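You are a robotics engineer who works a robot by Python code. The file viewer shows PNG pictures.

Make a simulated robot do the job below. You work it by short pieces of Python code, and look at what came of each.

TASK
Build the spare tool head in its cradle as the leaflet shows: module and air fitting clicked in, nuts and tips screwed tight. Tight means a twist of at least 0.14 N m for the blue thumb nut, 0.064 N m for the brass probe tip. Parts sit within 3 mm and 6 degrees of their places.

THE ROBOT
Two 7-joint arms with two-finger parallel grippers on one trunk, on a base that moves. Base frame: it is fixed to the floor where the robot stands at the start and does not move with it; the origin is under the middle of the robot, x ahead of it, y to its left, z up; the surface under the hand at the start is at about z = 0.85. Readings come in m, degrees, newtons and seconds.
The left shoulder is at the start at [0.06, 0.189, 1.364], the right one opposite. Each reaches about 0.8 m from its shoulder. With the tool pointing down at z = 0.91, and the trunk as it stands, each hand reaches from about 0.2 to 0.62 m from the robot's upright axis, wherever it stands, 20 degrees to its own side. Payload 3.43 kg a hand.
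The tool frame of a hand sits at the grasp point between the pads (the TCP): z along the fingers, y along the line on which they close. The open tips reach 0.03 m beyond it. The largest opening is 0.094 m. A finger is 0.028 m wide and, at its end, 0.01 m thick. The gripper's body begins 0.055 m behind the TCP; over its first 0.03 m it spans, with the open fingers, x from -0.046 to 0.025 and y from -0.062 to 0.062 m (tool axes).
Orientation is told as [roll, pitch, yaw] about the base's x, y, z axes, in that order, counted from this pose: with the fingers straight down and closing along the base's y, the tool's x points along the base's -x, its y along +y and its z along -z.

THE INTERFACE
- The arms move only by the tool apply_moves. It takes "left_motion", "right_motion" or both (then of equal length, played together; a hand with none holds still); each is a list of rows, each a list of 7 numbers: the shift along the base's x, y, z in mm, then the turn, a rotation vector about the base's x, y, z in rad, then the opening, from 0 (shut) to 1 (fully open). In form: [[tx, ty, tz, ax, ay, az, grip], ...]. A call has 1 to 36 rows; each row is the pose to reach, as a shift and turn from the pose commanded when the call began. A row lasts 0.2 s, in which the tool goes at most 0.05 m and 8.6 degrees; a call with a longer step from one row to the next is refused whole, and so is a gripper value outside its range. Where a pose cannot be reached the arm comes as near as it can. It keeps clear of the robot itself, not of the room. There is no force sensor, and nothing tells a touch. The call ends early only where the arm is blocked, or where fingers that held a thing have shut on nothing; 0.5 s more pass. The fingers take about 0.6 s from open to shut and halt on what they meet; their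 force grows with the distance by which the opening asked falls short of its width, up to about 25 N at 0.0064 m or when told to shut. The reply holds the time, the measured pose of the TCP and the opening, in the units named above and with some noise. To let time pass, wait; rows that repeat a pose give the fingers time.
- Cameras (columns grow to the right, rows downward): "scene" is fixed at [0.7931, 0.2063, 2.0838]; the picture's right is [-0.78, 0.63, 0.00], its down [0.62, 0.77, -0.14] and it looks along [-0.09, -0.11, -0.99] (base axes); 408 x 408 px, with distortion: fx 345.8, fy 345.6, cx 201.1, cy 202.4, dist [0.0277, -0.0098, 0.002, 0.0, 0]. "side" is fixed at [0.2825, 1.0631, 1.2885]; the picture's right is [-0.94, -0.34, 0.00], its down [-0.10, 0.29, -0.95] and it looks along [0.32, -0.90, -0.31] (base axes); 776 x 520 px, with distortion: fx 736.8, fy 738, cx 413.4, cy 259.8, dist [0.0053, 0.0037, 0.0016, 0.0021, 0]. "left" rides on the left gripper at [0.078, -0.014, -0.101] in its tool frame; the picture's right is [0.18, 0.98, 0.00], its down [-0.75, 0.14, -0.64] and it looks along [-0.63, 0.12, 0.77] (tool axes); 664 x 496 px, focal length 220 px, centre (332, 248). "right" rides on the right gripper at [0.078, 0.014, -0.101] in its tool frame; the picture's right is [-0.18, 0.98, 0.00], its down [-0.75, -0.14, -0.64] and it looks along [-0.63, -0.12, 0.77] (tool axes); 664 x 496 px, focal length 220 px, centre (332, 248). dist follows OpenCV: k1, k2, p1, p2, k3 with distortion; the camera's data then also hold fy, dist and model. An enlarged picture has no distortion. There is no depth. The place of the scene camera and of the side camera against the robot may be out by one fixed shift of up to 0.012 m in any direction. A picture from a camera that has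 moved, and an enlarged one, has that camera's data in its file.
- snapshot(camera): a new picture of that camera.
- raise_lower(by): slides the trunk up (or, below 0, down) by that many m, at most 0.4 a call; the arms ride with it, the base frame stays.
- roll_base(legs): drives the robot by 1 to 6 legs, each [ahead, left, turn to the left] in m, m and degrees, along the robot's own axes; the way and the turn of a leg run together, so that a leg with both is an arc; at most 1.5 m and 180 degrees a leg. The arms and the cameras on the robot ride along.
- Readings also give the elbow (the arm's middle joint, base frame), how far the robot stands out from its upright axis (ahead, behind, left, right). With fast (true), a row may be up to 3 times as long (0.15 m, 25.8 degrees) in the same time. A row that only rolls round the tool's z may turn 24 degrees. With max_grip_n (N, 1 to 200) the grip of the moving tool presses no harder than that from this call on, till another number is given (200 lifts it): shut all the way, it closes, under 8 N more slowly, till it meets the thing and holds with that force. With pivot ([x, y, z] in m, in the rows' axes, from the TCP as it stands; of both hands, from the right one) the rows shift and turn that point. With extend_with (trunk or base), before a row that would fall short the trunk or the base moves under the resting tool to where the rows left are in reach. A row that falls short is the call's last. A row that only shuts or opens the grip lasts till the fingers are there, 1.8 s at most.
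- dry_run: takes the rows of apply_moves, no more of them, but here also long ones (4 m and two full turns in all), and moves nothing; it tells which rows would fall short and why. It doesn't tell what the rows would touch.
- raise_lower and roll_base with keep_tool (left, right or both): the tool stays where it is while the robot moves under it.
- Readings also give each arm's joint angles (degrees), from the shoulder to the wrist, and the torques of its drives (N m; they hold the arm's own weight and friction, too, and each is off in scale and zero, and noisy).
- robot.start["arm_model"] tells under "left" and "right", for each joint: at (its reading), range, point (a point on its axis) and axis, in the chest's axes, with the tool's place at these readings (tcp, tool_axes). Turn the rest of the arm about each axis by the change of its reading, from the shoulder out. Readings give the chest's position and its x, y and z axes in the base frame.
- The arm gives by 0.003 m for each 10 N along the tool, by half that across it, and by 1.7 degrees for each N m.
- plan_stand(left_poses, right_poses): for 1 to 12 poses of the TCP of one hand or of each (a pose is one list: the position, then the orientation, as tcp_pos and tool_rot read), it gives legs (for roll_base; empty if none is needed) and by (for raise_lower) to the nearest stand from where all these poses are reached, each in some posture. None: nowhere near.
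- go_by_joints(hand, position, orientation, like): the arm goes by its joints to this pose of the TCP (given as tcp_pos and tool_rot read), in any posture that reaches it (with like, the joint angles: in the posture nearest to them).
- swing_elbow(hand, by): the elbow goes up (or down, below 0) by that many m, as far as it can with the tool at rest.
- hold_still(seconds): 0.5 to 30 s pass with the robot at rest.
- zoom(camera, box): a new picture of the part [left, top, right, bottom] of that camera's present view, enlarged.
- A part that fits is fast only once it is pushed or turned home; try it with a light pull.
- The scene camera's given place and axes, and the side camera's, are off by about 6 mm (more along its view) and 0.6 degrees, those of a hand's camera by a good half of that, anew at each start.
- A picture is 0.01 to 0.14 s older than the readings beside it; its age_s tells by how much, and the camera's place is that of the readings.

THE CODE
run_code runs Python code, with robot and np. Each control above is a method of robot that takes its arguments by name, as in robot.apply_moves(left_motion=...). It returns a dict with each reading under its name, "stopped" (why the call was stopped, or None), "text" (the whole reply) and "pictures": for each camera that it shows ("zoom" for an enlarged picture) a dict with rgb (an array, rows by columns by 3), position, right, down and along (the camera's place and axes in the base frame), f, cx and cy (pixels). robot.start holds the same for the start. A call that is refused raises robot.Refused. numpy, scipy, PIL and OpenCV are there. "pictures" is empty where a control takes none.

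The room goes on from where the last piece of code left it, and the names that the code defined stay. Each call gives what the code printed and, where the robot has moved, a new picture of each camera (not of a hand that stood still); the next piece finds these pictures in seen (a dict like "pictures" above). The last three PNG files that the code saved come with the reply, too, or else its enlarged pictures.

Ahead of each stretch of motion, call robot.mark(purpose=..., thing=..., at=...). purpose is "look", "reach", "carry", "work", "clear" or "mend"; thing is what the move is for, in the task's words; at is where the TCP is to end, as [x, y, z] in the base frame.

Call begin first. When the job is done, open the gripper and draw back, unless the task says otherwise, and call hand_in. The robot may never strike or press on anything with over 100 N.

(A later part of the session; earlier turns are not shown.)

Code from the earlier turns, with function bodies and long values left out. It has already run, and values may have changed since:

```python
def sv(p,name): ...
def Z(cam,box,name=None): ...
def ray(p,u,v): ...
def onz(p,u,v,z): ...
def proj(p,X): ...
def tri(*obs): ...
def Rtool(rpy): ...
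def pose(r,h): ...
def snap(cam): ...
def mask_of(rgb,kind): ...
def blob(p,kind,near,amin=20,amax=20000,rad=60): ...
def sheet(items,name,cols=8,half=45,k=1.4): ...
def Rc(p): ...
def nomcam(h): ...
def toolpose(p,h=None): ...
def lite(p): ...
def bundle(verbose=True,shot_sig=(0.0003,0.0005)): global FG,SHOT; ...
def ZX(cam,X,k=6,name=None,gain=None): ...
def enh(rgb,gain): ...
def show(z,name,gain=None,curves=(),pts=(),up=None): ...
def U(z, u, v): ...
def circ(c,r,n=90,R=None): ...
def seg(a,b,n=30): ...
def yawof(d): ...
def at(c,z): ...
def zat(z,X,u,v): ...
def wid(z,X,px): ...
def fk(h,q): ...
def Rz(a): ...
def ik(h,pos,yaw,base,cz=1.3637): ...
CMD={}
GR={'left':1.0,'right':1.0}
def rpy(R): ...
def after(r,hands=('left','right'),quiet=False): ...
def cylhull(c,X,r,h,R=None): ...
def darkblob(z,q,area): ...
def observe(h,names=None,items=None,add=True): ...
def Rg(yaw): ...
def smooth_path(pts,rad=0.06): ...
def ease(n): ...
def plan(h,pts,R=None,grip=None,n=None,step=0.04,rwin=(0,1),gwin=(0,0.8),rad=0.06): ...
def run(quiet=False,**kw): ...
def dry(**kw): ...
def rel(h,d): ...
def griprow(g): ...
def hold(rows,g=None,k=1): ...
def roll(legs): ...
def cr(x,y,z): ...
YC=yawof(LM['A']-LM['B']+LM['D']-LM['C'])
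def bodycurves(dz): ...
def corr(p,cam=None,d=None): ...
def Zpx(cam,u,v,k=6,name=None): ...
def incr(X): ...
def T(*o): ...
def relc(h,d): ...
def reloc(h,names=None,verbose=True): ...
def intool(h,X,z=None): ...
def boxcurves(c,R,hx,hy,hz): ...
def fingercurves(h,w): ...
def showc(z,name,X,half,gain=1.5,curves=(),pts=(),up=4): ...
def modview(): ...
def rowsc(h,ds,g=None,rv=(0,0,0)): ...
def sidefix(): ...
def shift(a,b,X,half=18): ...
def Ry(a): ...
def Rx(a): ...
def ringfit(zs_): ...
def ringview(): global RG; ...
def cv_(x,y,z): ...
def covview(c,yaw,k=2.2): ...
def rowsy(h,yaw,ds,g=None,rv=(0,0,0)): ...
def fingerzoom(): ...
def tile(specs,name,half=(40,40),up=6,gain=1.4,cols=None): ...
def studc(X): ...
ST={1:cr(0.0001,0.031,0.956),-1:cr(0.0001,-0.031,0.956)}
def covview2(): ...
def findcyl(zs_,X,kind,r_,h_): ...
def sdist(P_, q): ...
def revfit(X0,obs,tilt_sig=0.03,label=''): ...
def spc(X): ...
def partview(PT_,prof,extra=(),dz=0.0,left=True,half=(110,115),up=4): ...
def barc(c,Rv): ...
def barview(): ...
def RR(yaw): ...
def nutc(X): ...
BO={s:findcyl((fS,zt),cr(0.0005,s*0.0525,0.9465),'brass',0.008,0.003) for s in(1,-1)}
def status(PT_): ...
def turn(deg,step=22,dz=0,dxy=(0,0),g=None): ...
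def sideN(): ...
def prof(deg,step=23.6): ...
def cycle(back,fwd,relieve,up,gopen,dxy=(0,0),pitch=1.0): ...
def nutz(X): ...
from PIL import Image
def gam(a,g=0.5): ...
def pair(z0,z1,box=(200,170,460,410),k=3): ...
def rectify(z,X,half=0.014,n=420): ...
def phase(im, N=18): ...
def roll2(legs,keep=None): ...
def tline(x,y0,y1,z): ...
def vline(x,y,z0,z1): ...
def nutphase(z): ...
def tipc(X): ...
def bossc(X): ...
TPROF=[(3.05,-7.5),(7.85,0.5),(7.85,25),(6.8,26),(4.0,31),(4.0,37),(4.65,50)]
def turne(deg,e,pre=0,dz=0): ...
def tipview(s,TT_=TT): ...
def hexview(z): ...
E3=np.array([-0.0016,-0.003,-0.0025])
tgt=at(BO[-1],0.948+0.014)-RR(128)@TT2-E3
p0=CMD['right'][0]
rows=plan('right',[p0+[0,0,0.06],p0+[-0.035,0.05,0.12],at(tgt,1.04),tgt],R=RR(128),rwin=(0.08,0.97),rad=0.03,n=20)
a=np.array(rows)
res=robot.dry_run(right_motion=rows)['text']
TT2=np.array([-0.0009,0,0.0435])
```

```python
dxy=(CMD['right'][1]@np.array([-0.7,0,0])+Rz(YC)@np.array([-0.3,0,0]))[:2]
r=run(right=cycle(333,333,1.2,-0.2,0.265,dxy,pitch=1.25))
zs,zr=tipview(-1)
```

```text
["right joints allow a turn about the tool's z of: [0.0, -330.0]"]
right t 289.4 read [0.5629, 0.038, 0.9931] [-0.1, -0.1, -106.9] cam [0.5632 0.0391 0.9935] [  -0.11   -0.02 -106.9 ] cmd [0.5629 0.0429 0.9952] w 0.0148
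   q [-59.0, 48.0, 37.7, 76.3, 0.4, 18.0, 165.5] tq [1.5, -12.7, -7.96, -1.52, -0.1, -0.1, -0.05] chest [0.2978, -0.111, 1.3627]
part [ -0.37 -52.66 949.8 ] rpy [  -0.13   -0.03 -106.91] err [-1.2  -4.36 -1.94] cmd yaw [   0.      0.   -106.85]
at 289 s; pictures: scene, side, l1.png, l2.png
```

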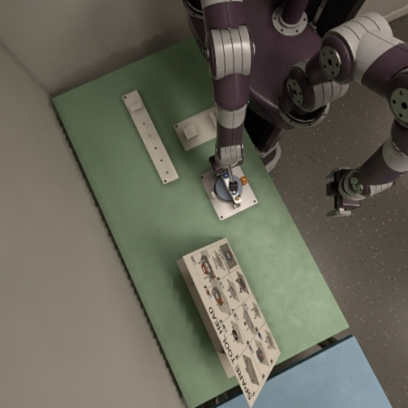

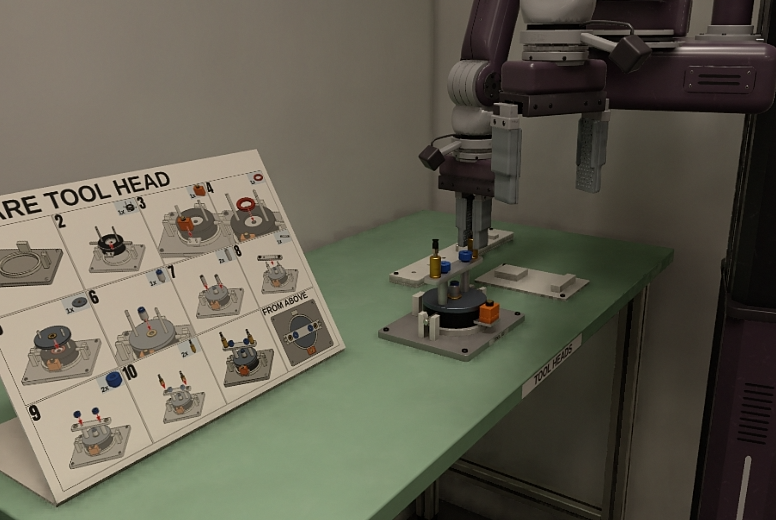

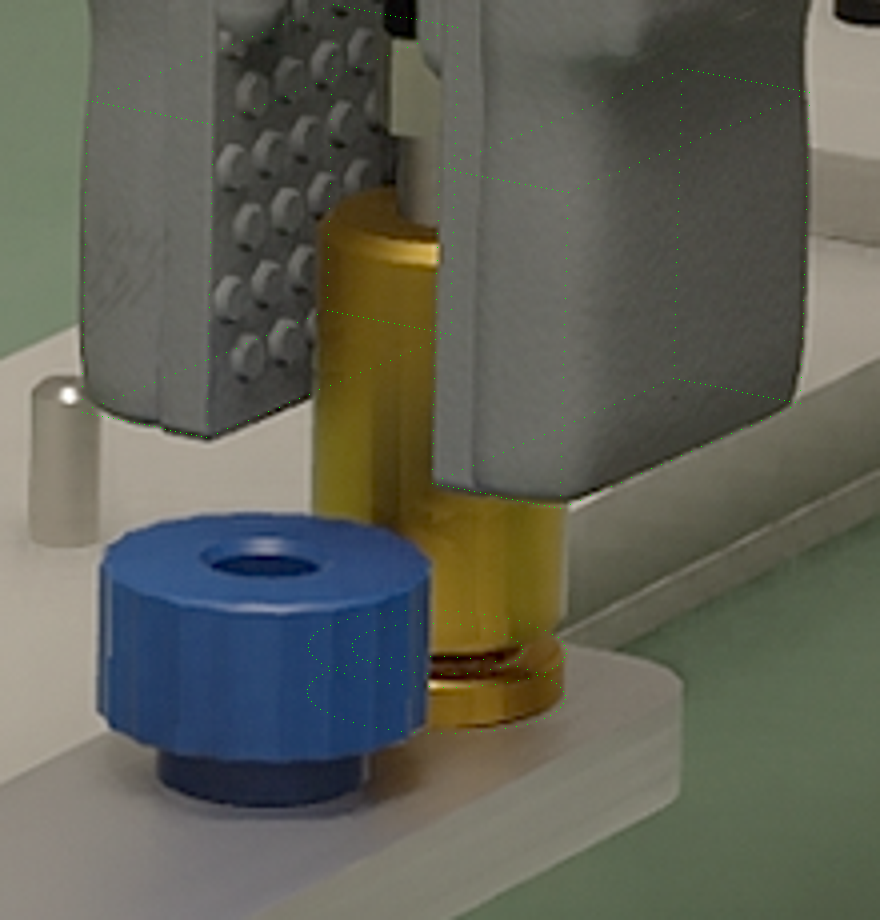

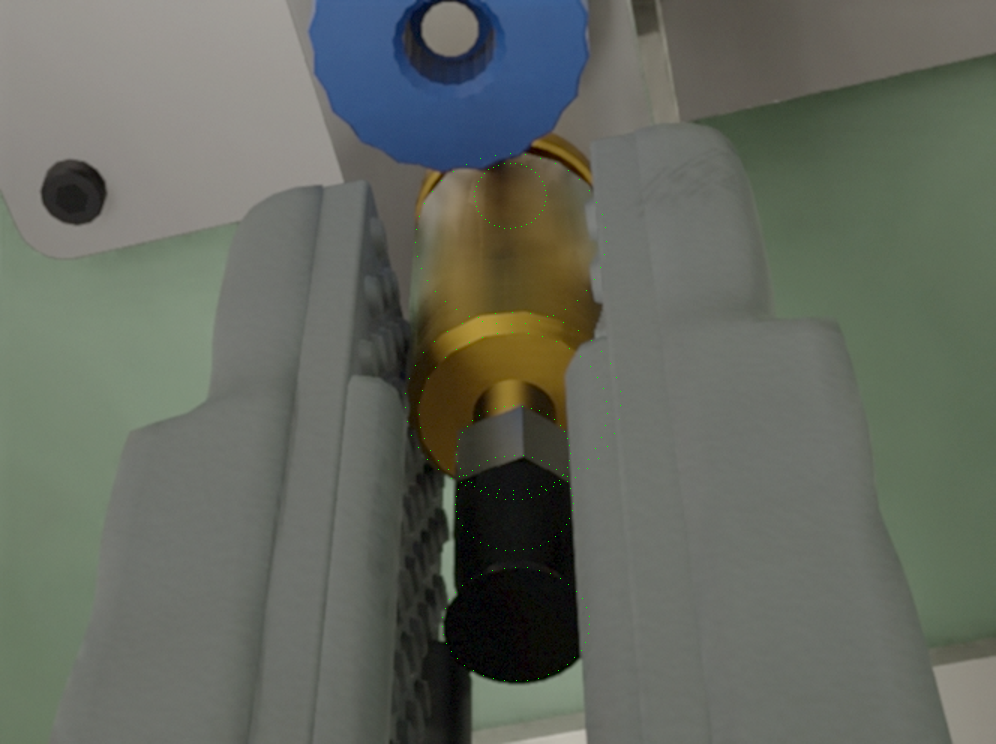

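```python
r=run(right=cycle(333,333,0,0,0.265,pitch=1.25))
zs,zr=tipview(-1)
```

```text
["right joints allow a turn about the tool's z of: [0.0, -330.0]"]
right t 297.2 read [0.5628, 0.0397, 0.9921] [-0.2, 0.0, -107.2] cam [0.5636 0.0392 0.9916] [  -0.18   -0.08 -107.03] cmd [0.5629 0.0429 0.9941] w 0.0148
   q [-59.0, 48.1, 37.9, 76.0, 0.4, 18.0, 165.7] tq [0.08, -13.24, -8.09, -0.75, -0.03, 0.3, -0.05] chest [0.2982, -0.1105, 1.3627]
part [  0.02 -51.58 948.53] rpy [  -0.2    -0.09 -107.02] err [-0.5  -3.37 -2.05] cmd yaw [   0.      0.   -106.85]
at 297 s; pictures: scene, side, l1.png, l2.png
```

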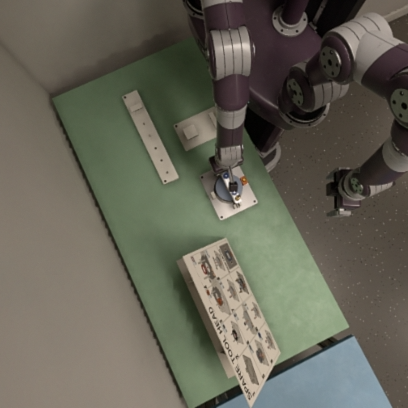

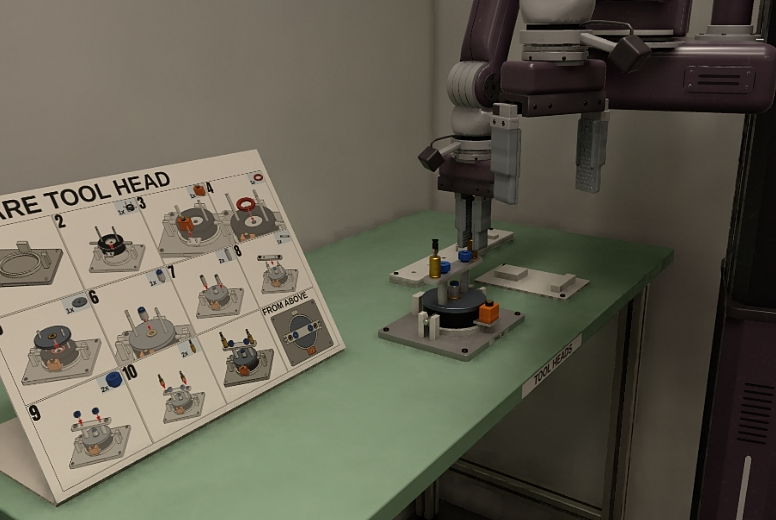

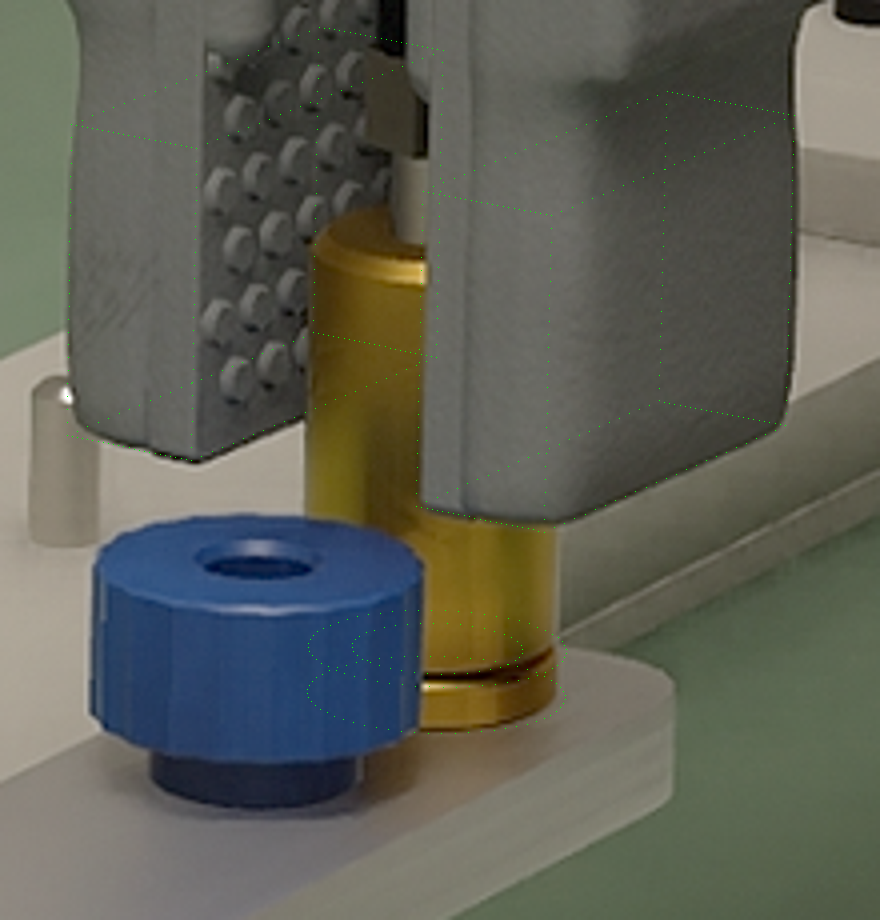

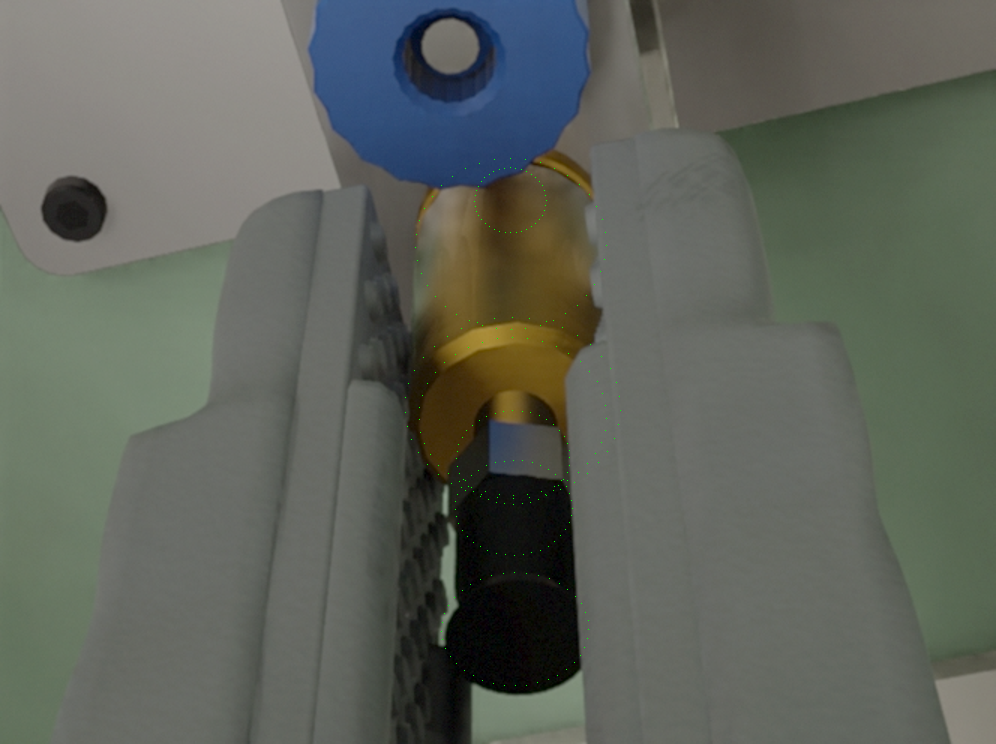

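```python
dxy=(Rz(YC)@np.array([-0.4,0,0]))[:2]
r=run(right=cycle(290,220,0,0,0.265,dxy,pitch=0.9),max_grip_n=200)
zs,zr=tipview(-1);RD=[hexview(zr)]
assert r['stopped'] is None
r=run(right=turn(-35,step=9))
zs,zr=tipview(-1)
RD.append(hexview(zr));Image.fromarray(np.hstack(RD[-3:])).save('l3.png')
```

```text
["right joints allow a turn about the tool's z of: [70.0, -260.0]"]
right t 303.9 read [0.5616, 0.0386, 0.9914] [0.0, -0.3, -36.8] cam [0.5615 0.0396 0.9911] [  0.    -0.24 -36.54] cmd [0.5625 0.043  0.9935] w 0.0145
   q [-59.3, 48.1, 37.8, 76.4, -0.8, 17.6, 96.6] tq [-0.1, -13.01, -8.88, -1.86, 0.3, 0.07, 0.07] chest [0.2981, -0.1107, 1.3626]
part [ -0.36 -52.4  948.04] rpy [  0.01  -0.25 -36.6 ] err [-1.   -4.09 -2.  ] cmd yaw [  0.     0.   -36.85]
["right joints allow a turn about the tool's z of: [40.0, -300.0]"]
right t 305.0 read [0.5612, 0.0394, 0.9936] [0.1, -0.3, -71.7] cam [0.5613 0.0388 0.9914] [  0.11  -0.27 -71.69] cmd [0.5625 0.043  0.9935] w 0.0147
   q [-59.3, 48.2, 37.9, 76.0, -0.7, 17.9, 131.6] tq [0.06, -13.58, -8.76, -1.56, 0.09, -0.04, 0.08] chest [0.2979, -0.1107, 1.3626]
part [ -0.86 -52.04 947.94] rpy [  0.08  -0.27 -71.61] err [-1.37 -3.55 -2.1 ] cmd yaw [  0.     0.   -71.85]
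at 305 s; pictures: scene, right, side, l1.png, l2.png, l3.png
```

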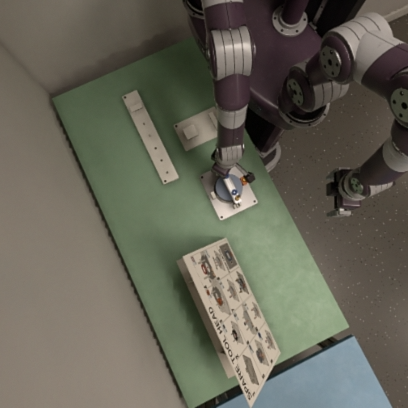

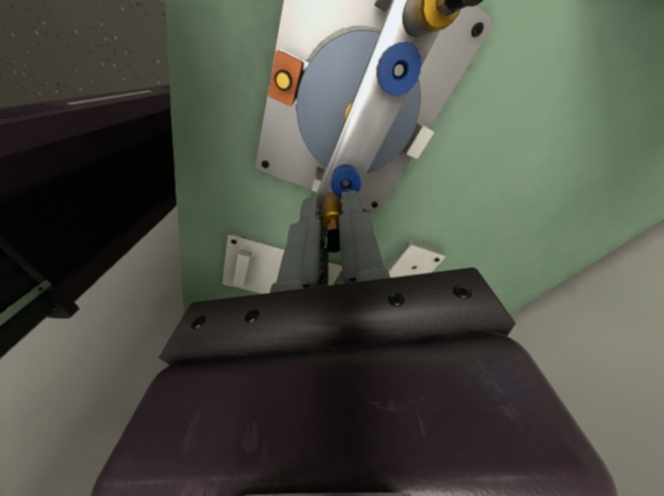

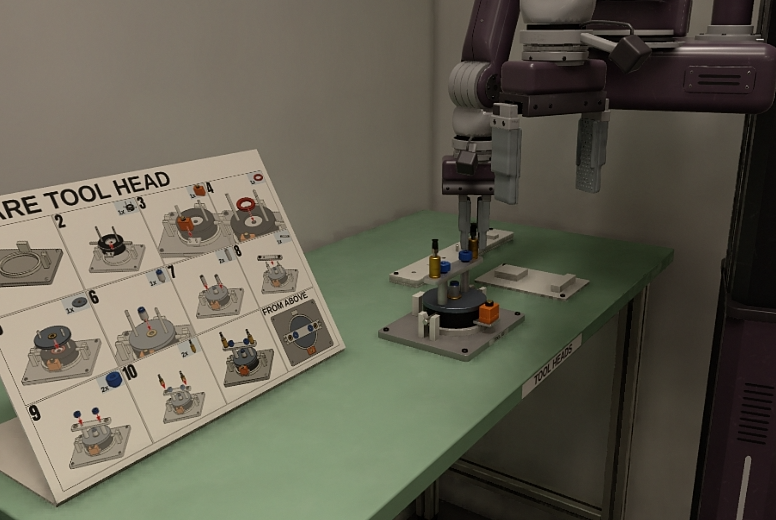

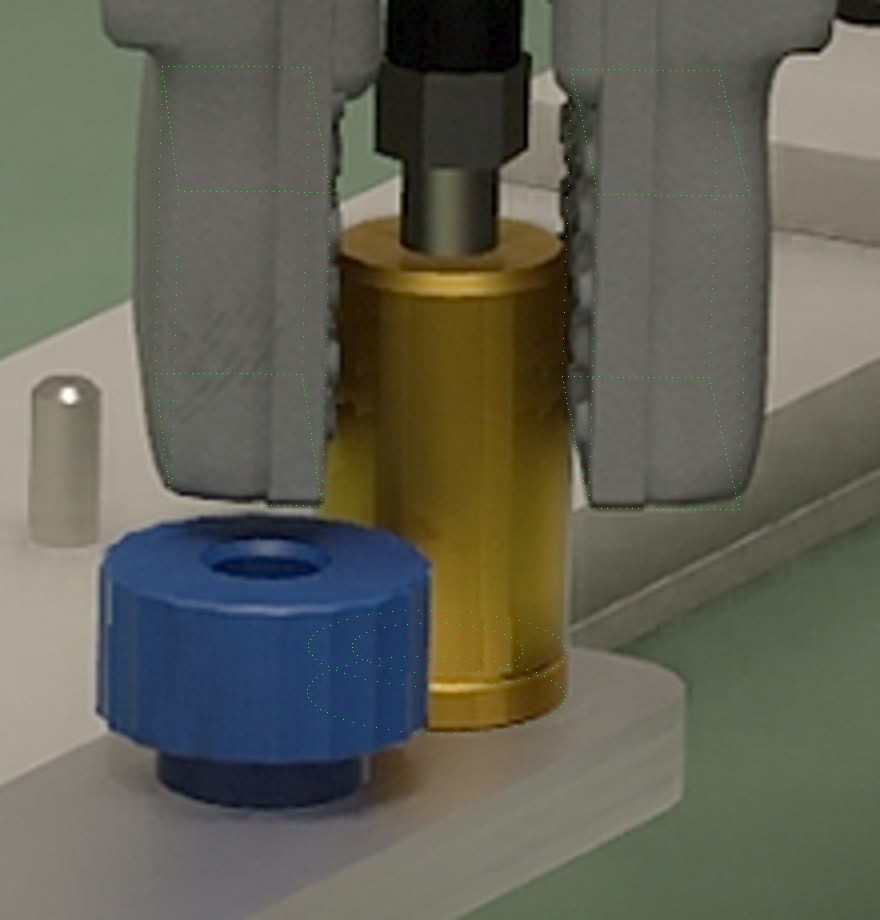

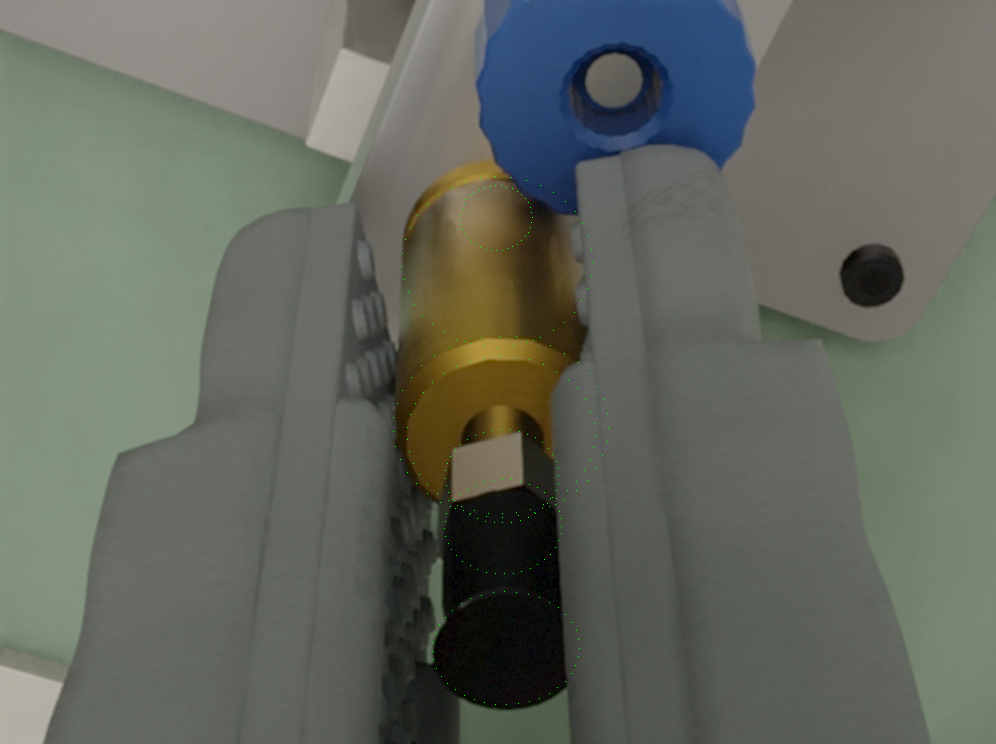

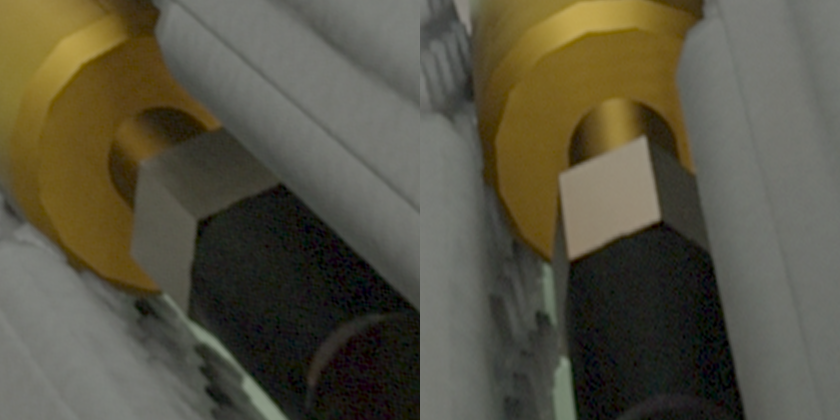

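```python
pf=np.array([0.585,-0.14,1.10])
robot.mark(purpose='clear',thing='second brass probe tip',at=[float(x) for x in pf])
GRs=GR['right'];GR['right']=0.36
rows2=plan('right',[rel('right',(0,0,90)),pf],grip=1.0,gwin=(0.1,0.7),rad=0.035);GR['right']=GRs
a=np.array(rows2);print((a[:,:3]/1000+CMD['right'][0]).round(3))
res=robot.dry_run(right_motion=griprow(0.36)+rows2)['text'];print(res);assert 'every row' in res
r=run(right=griprow(0.36)+rows2)
zs=ZX('side',cr(0,0,0.93),4);zc=ZX('scene',cr(0,0,0.95),6)
cvs=nutc(at(ST[1],0.945))+nutc(at(ST[-1],0.945))+tipc(at(BO[-1],0.948))+tipc(at(BO[1],0.948))+bodycurves(-0.002)
show(zs,'l1.png',1.5,cvs,up=2)
z2=showc(zc,'l2.png',cr(0,0,0.95),(150,150),1.2,(),up=3)
zl=robot.zoom(camera='side',box=[140,290,350,430])['pictures']['zoom']
Image.fromarray(zl['rgb']).resize((1397,936),Image.BICUBIC).save('l3.png')
```

```text
[[ 0.562  0.043  1.004]
 [ 0.562  0.043  1.03 ]
 [ 0.563  0.04   1.067]
 [ 0.567  0.009  1.087]
 [ 0.571 -0.029  1.09 ]
 [ 0.576 -0.067  1.093]
 [ 0.581 -0.104  1.097]
 [ 0.584 -0.129  1.099]
 [ 0.585 -0.14   1.1  ]]
every row is in reach
["right joints allow a turn about the tool's z of: [60.0, -280.0]"]
right t 307.6 read [0.5844, -0.1446, 1.0992] [-0.2, -0.1, -71.6] cam [ 0.5844 -0.1455  1.0978] [ -0.14  -0.14 -71.63] cmd [ 0.585 -0.14   1.1  ] w 0.0939
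   q [-34.8, 14.3, 46.1, 109.8, -0.4, 9.9, 106.8] tq [0.04, -8.31, -7.57, -1.27, 0.03, 0.06, -0.08] chest [0.2993, -0.1118, 1.3623]
at 308 s; pictures: scene, right, side, l1.png, l2.png, l3.png
```

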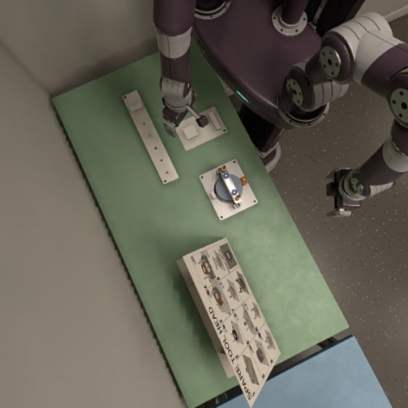

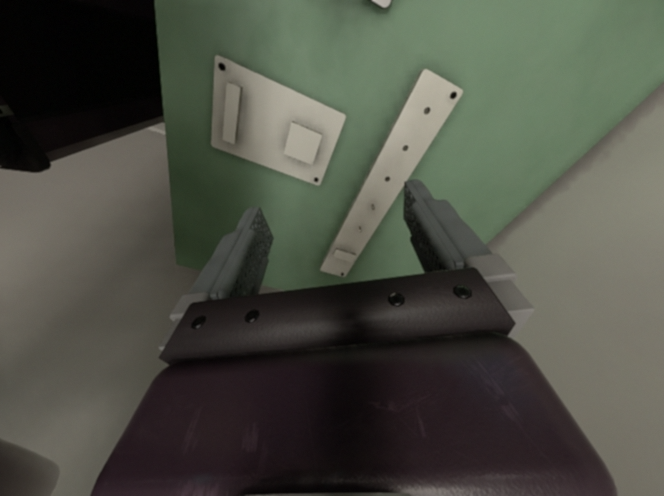

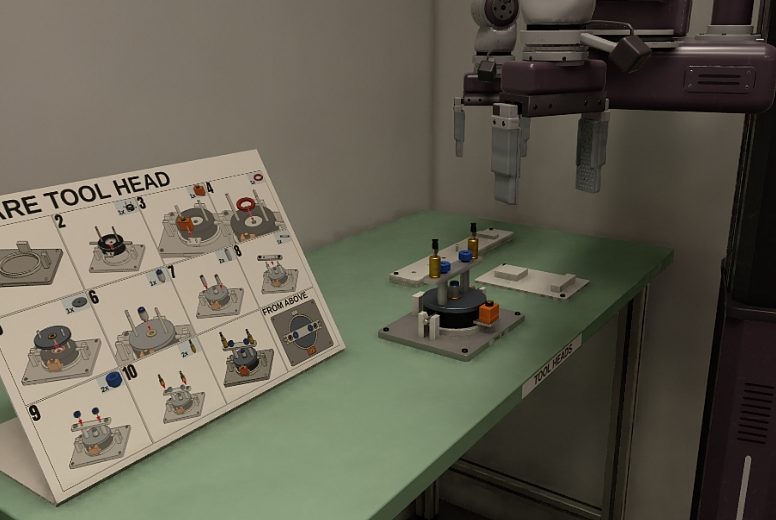

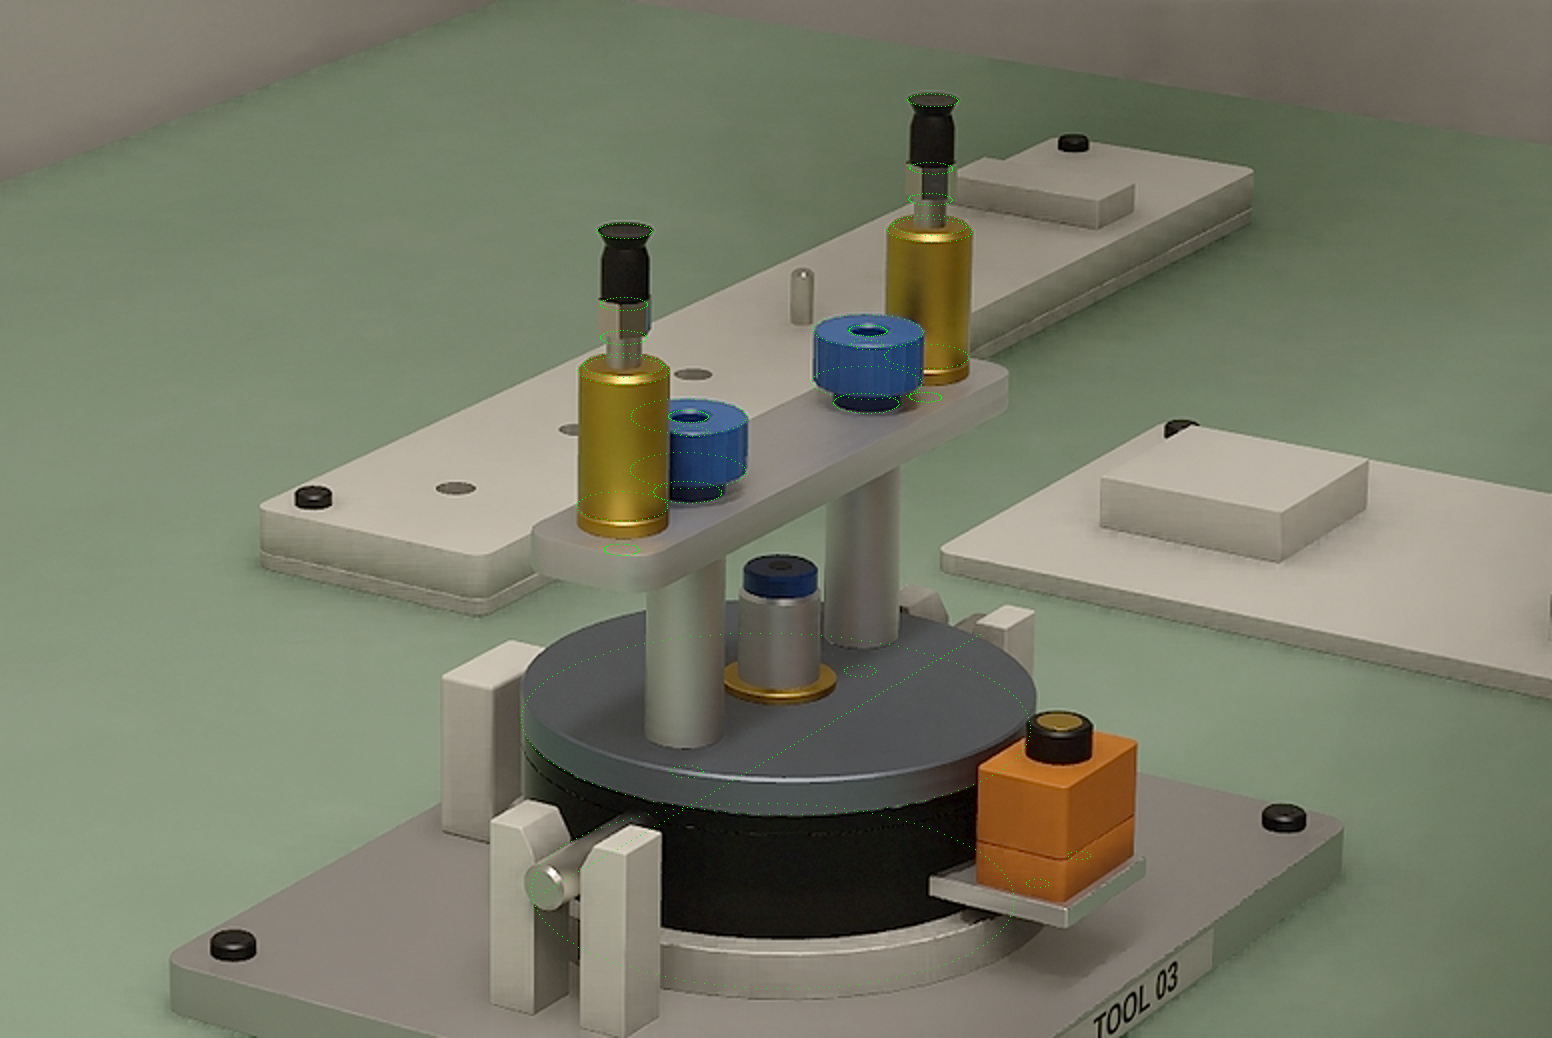

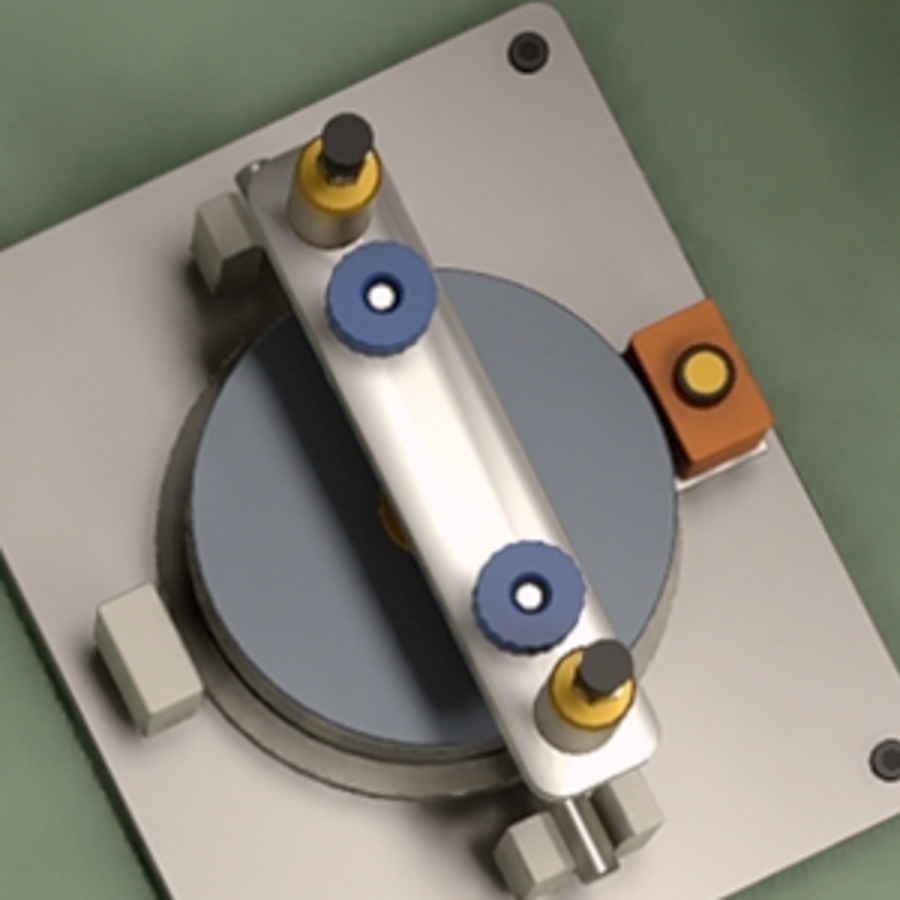

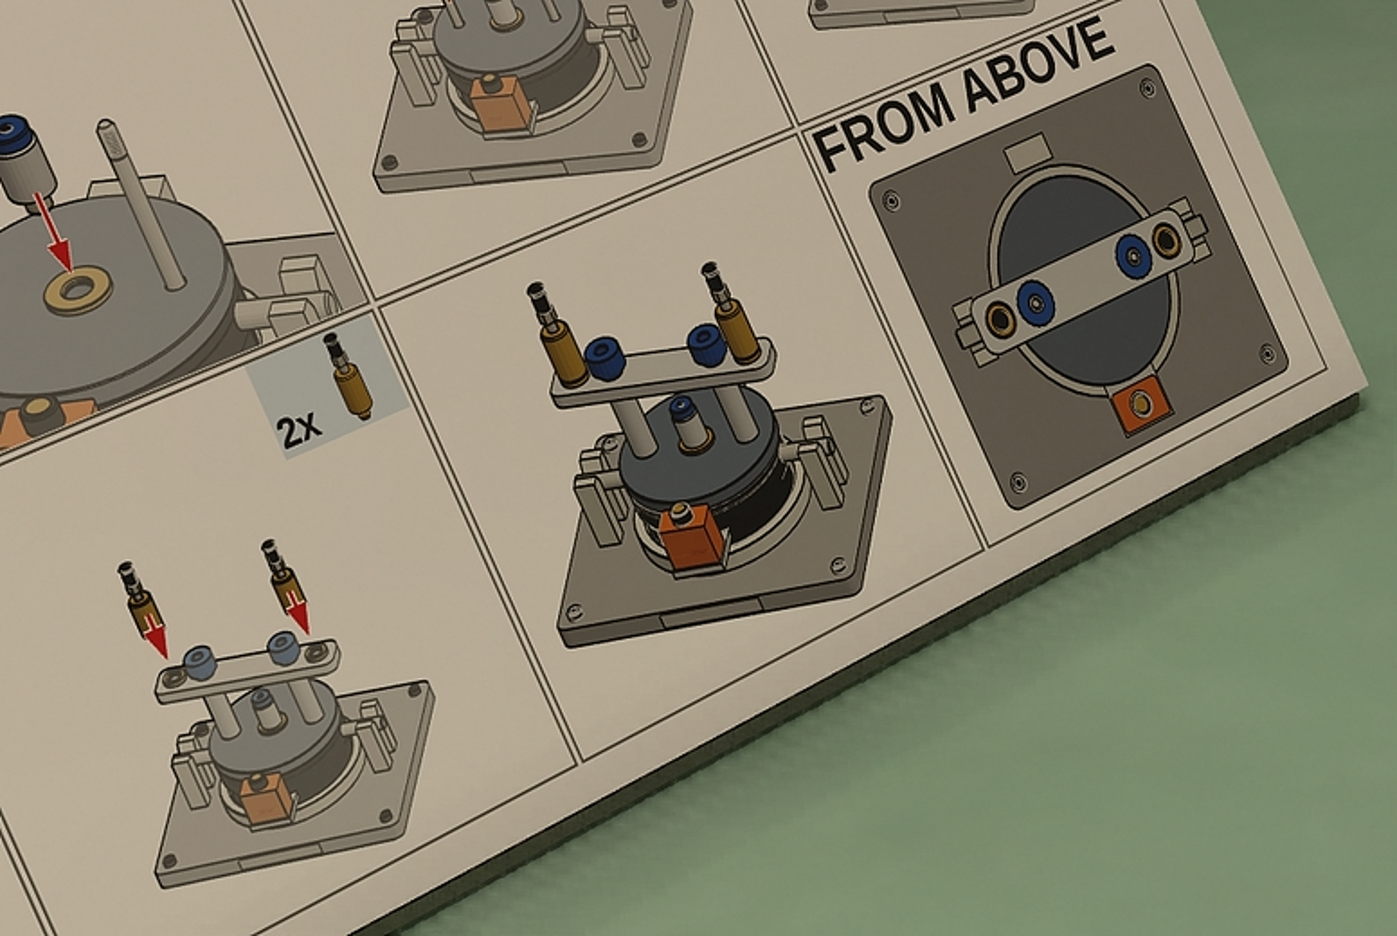

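Request:
hand_in()

```text
Handed in.
```

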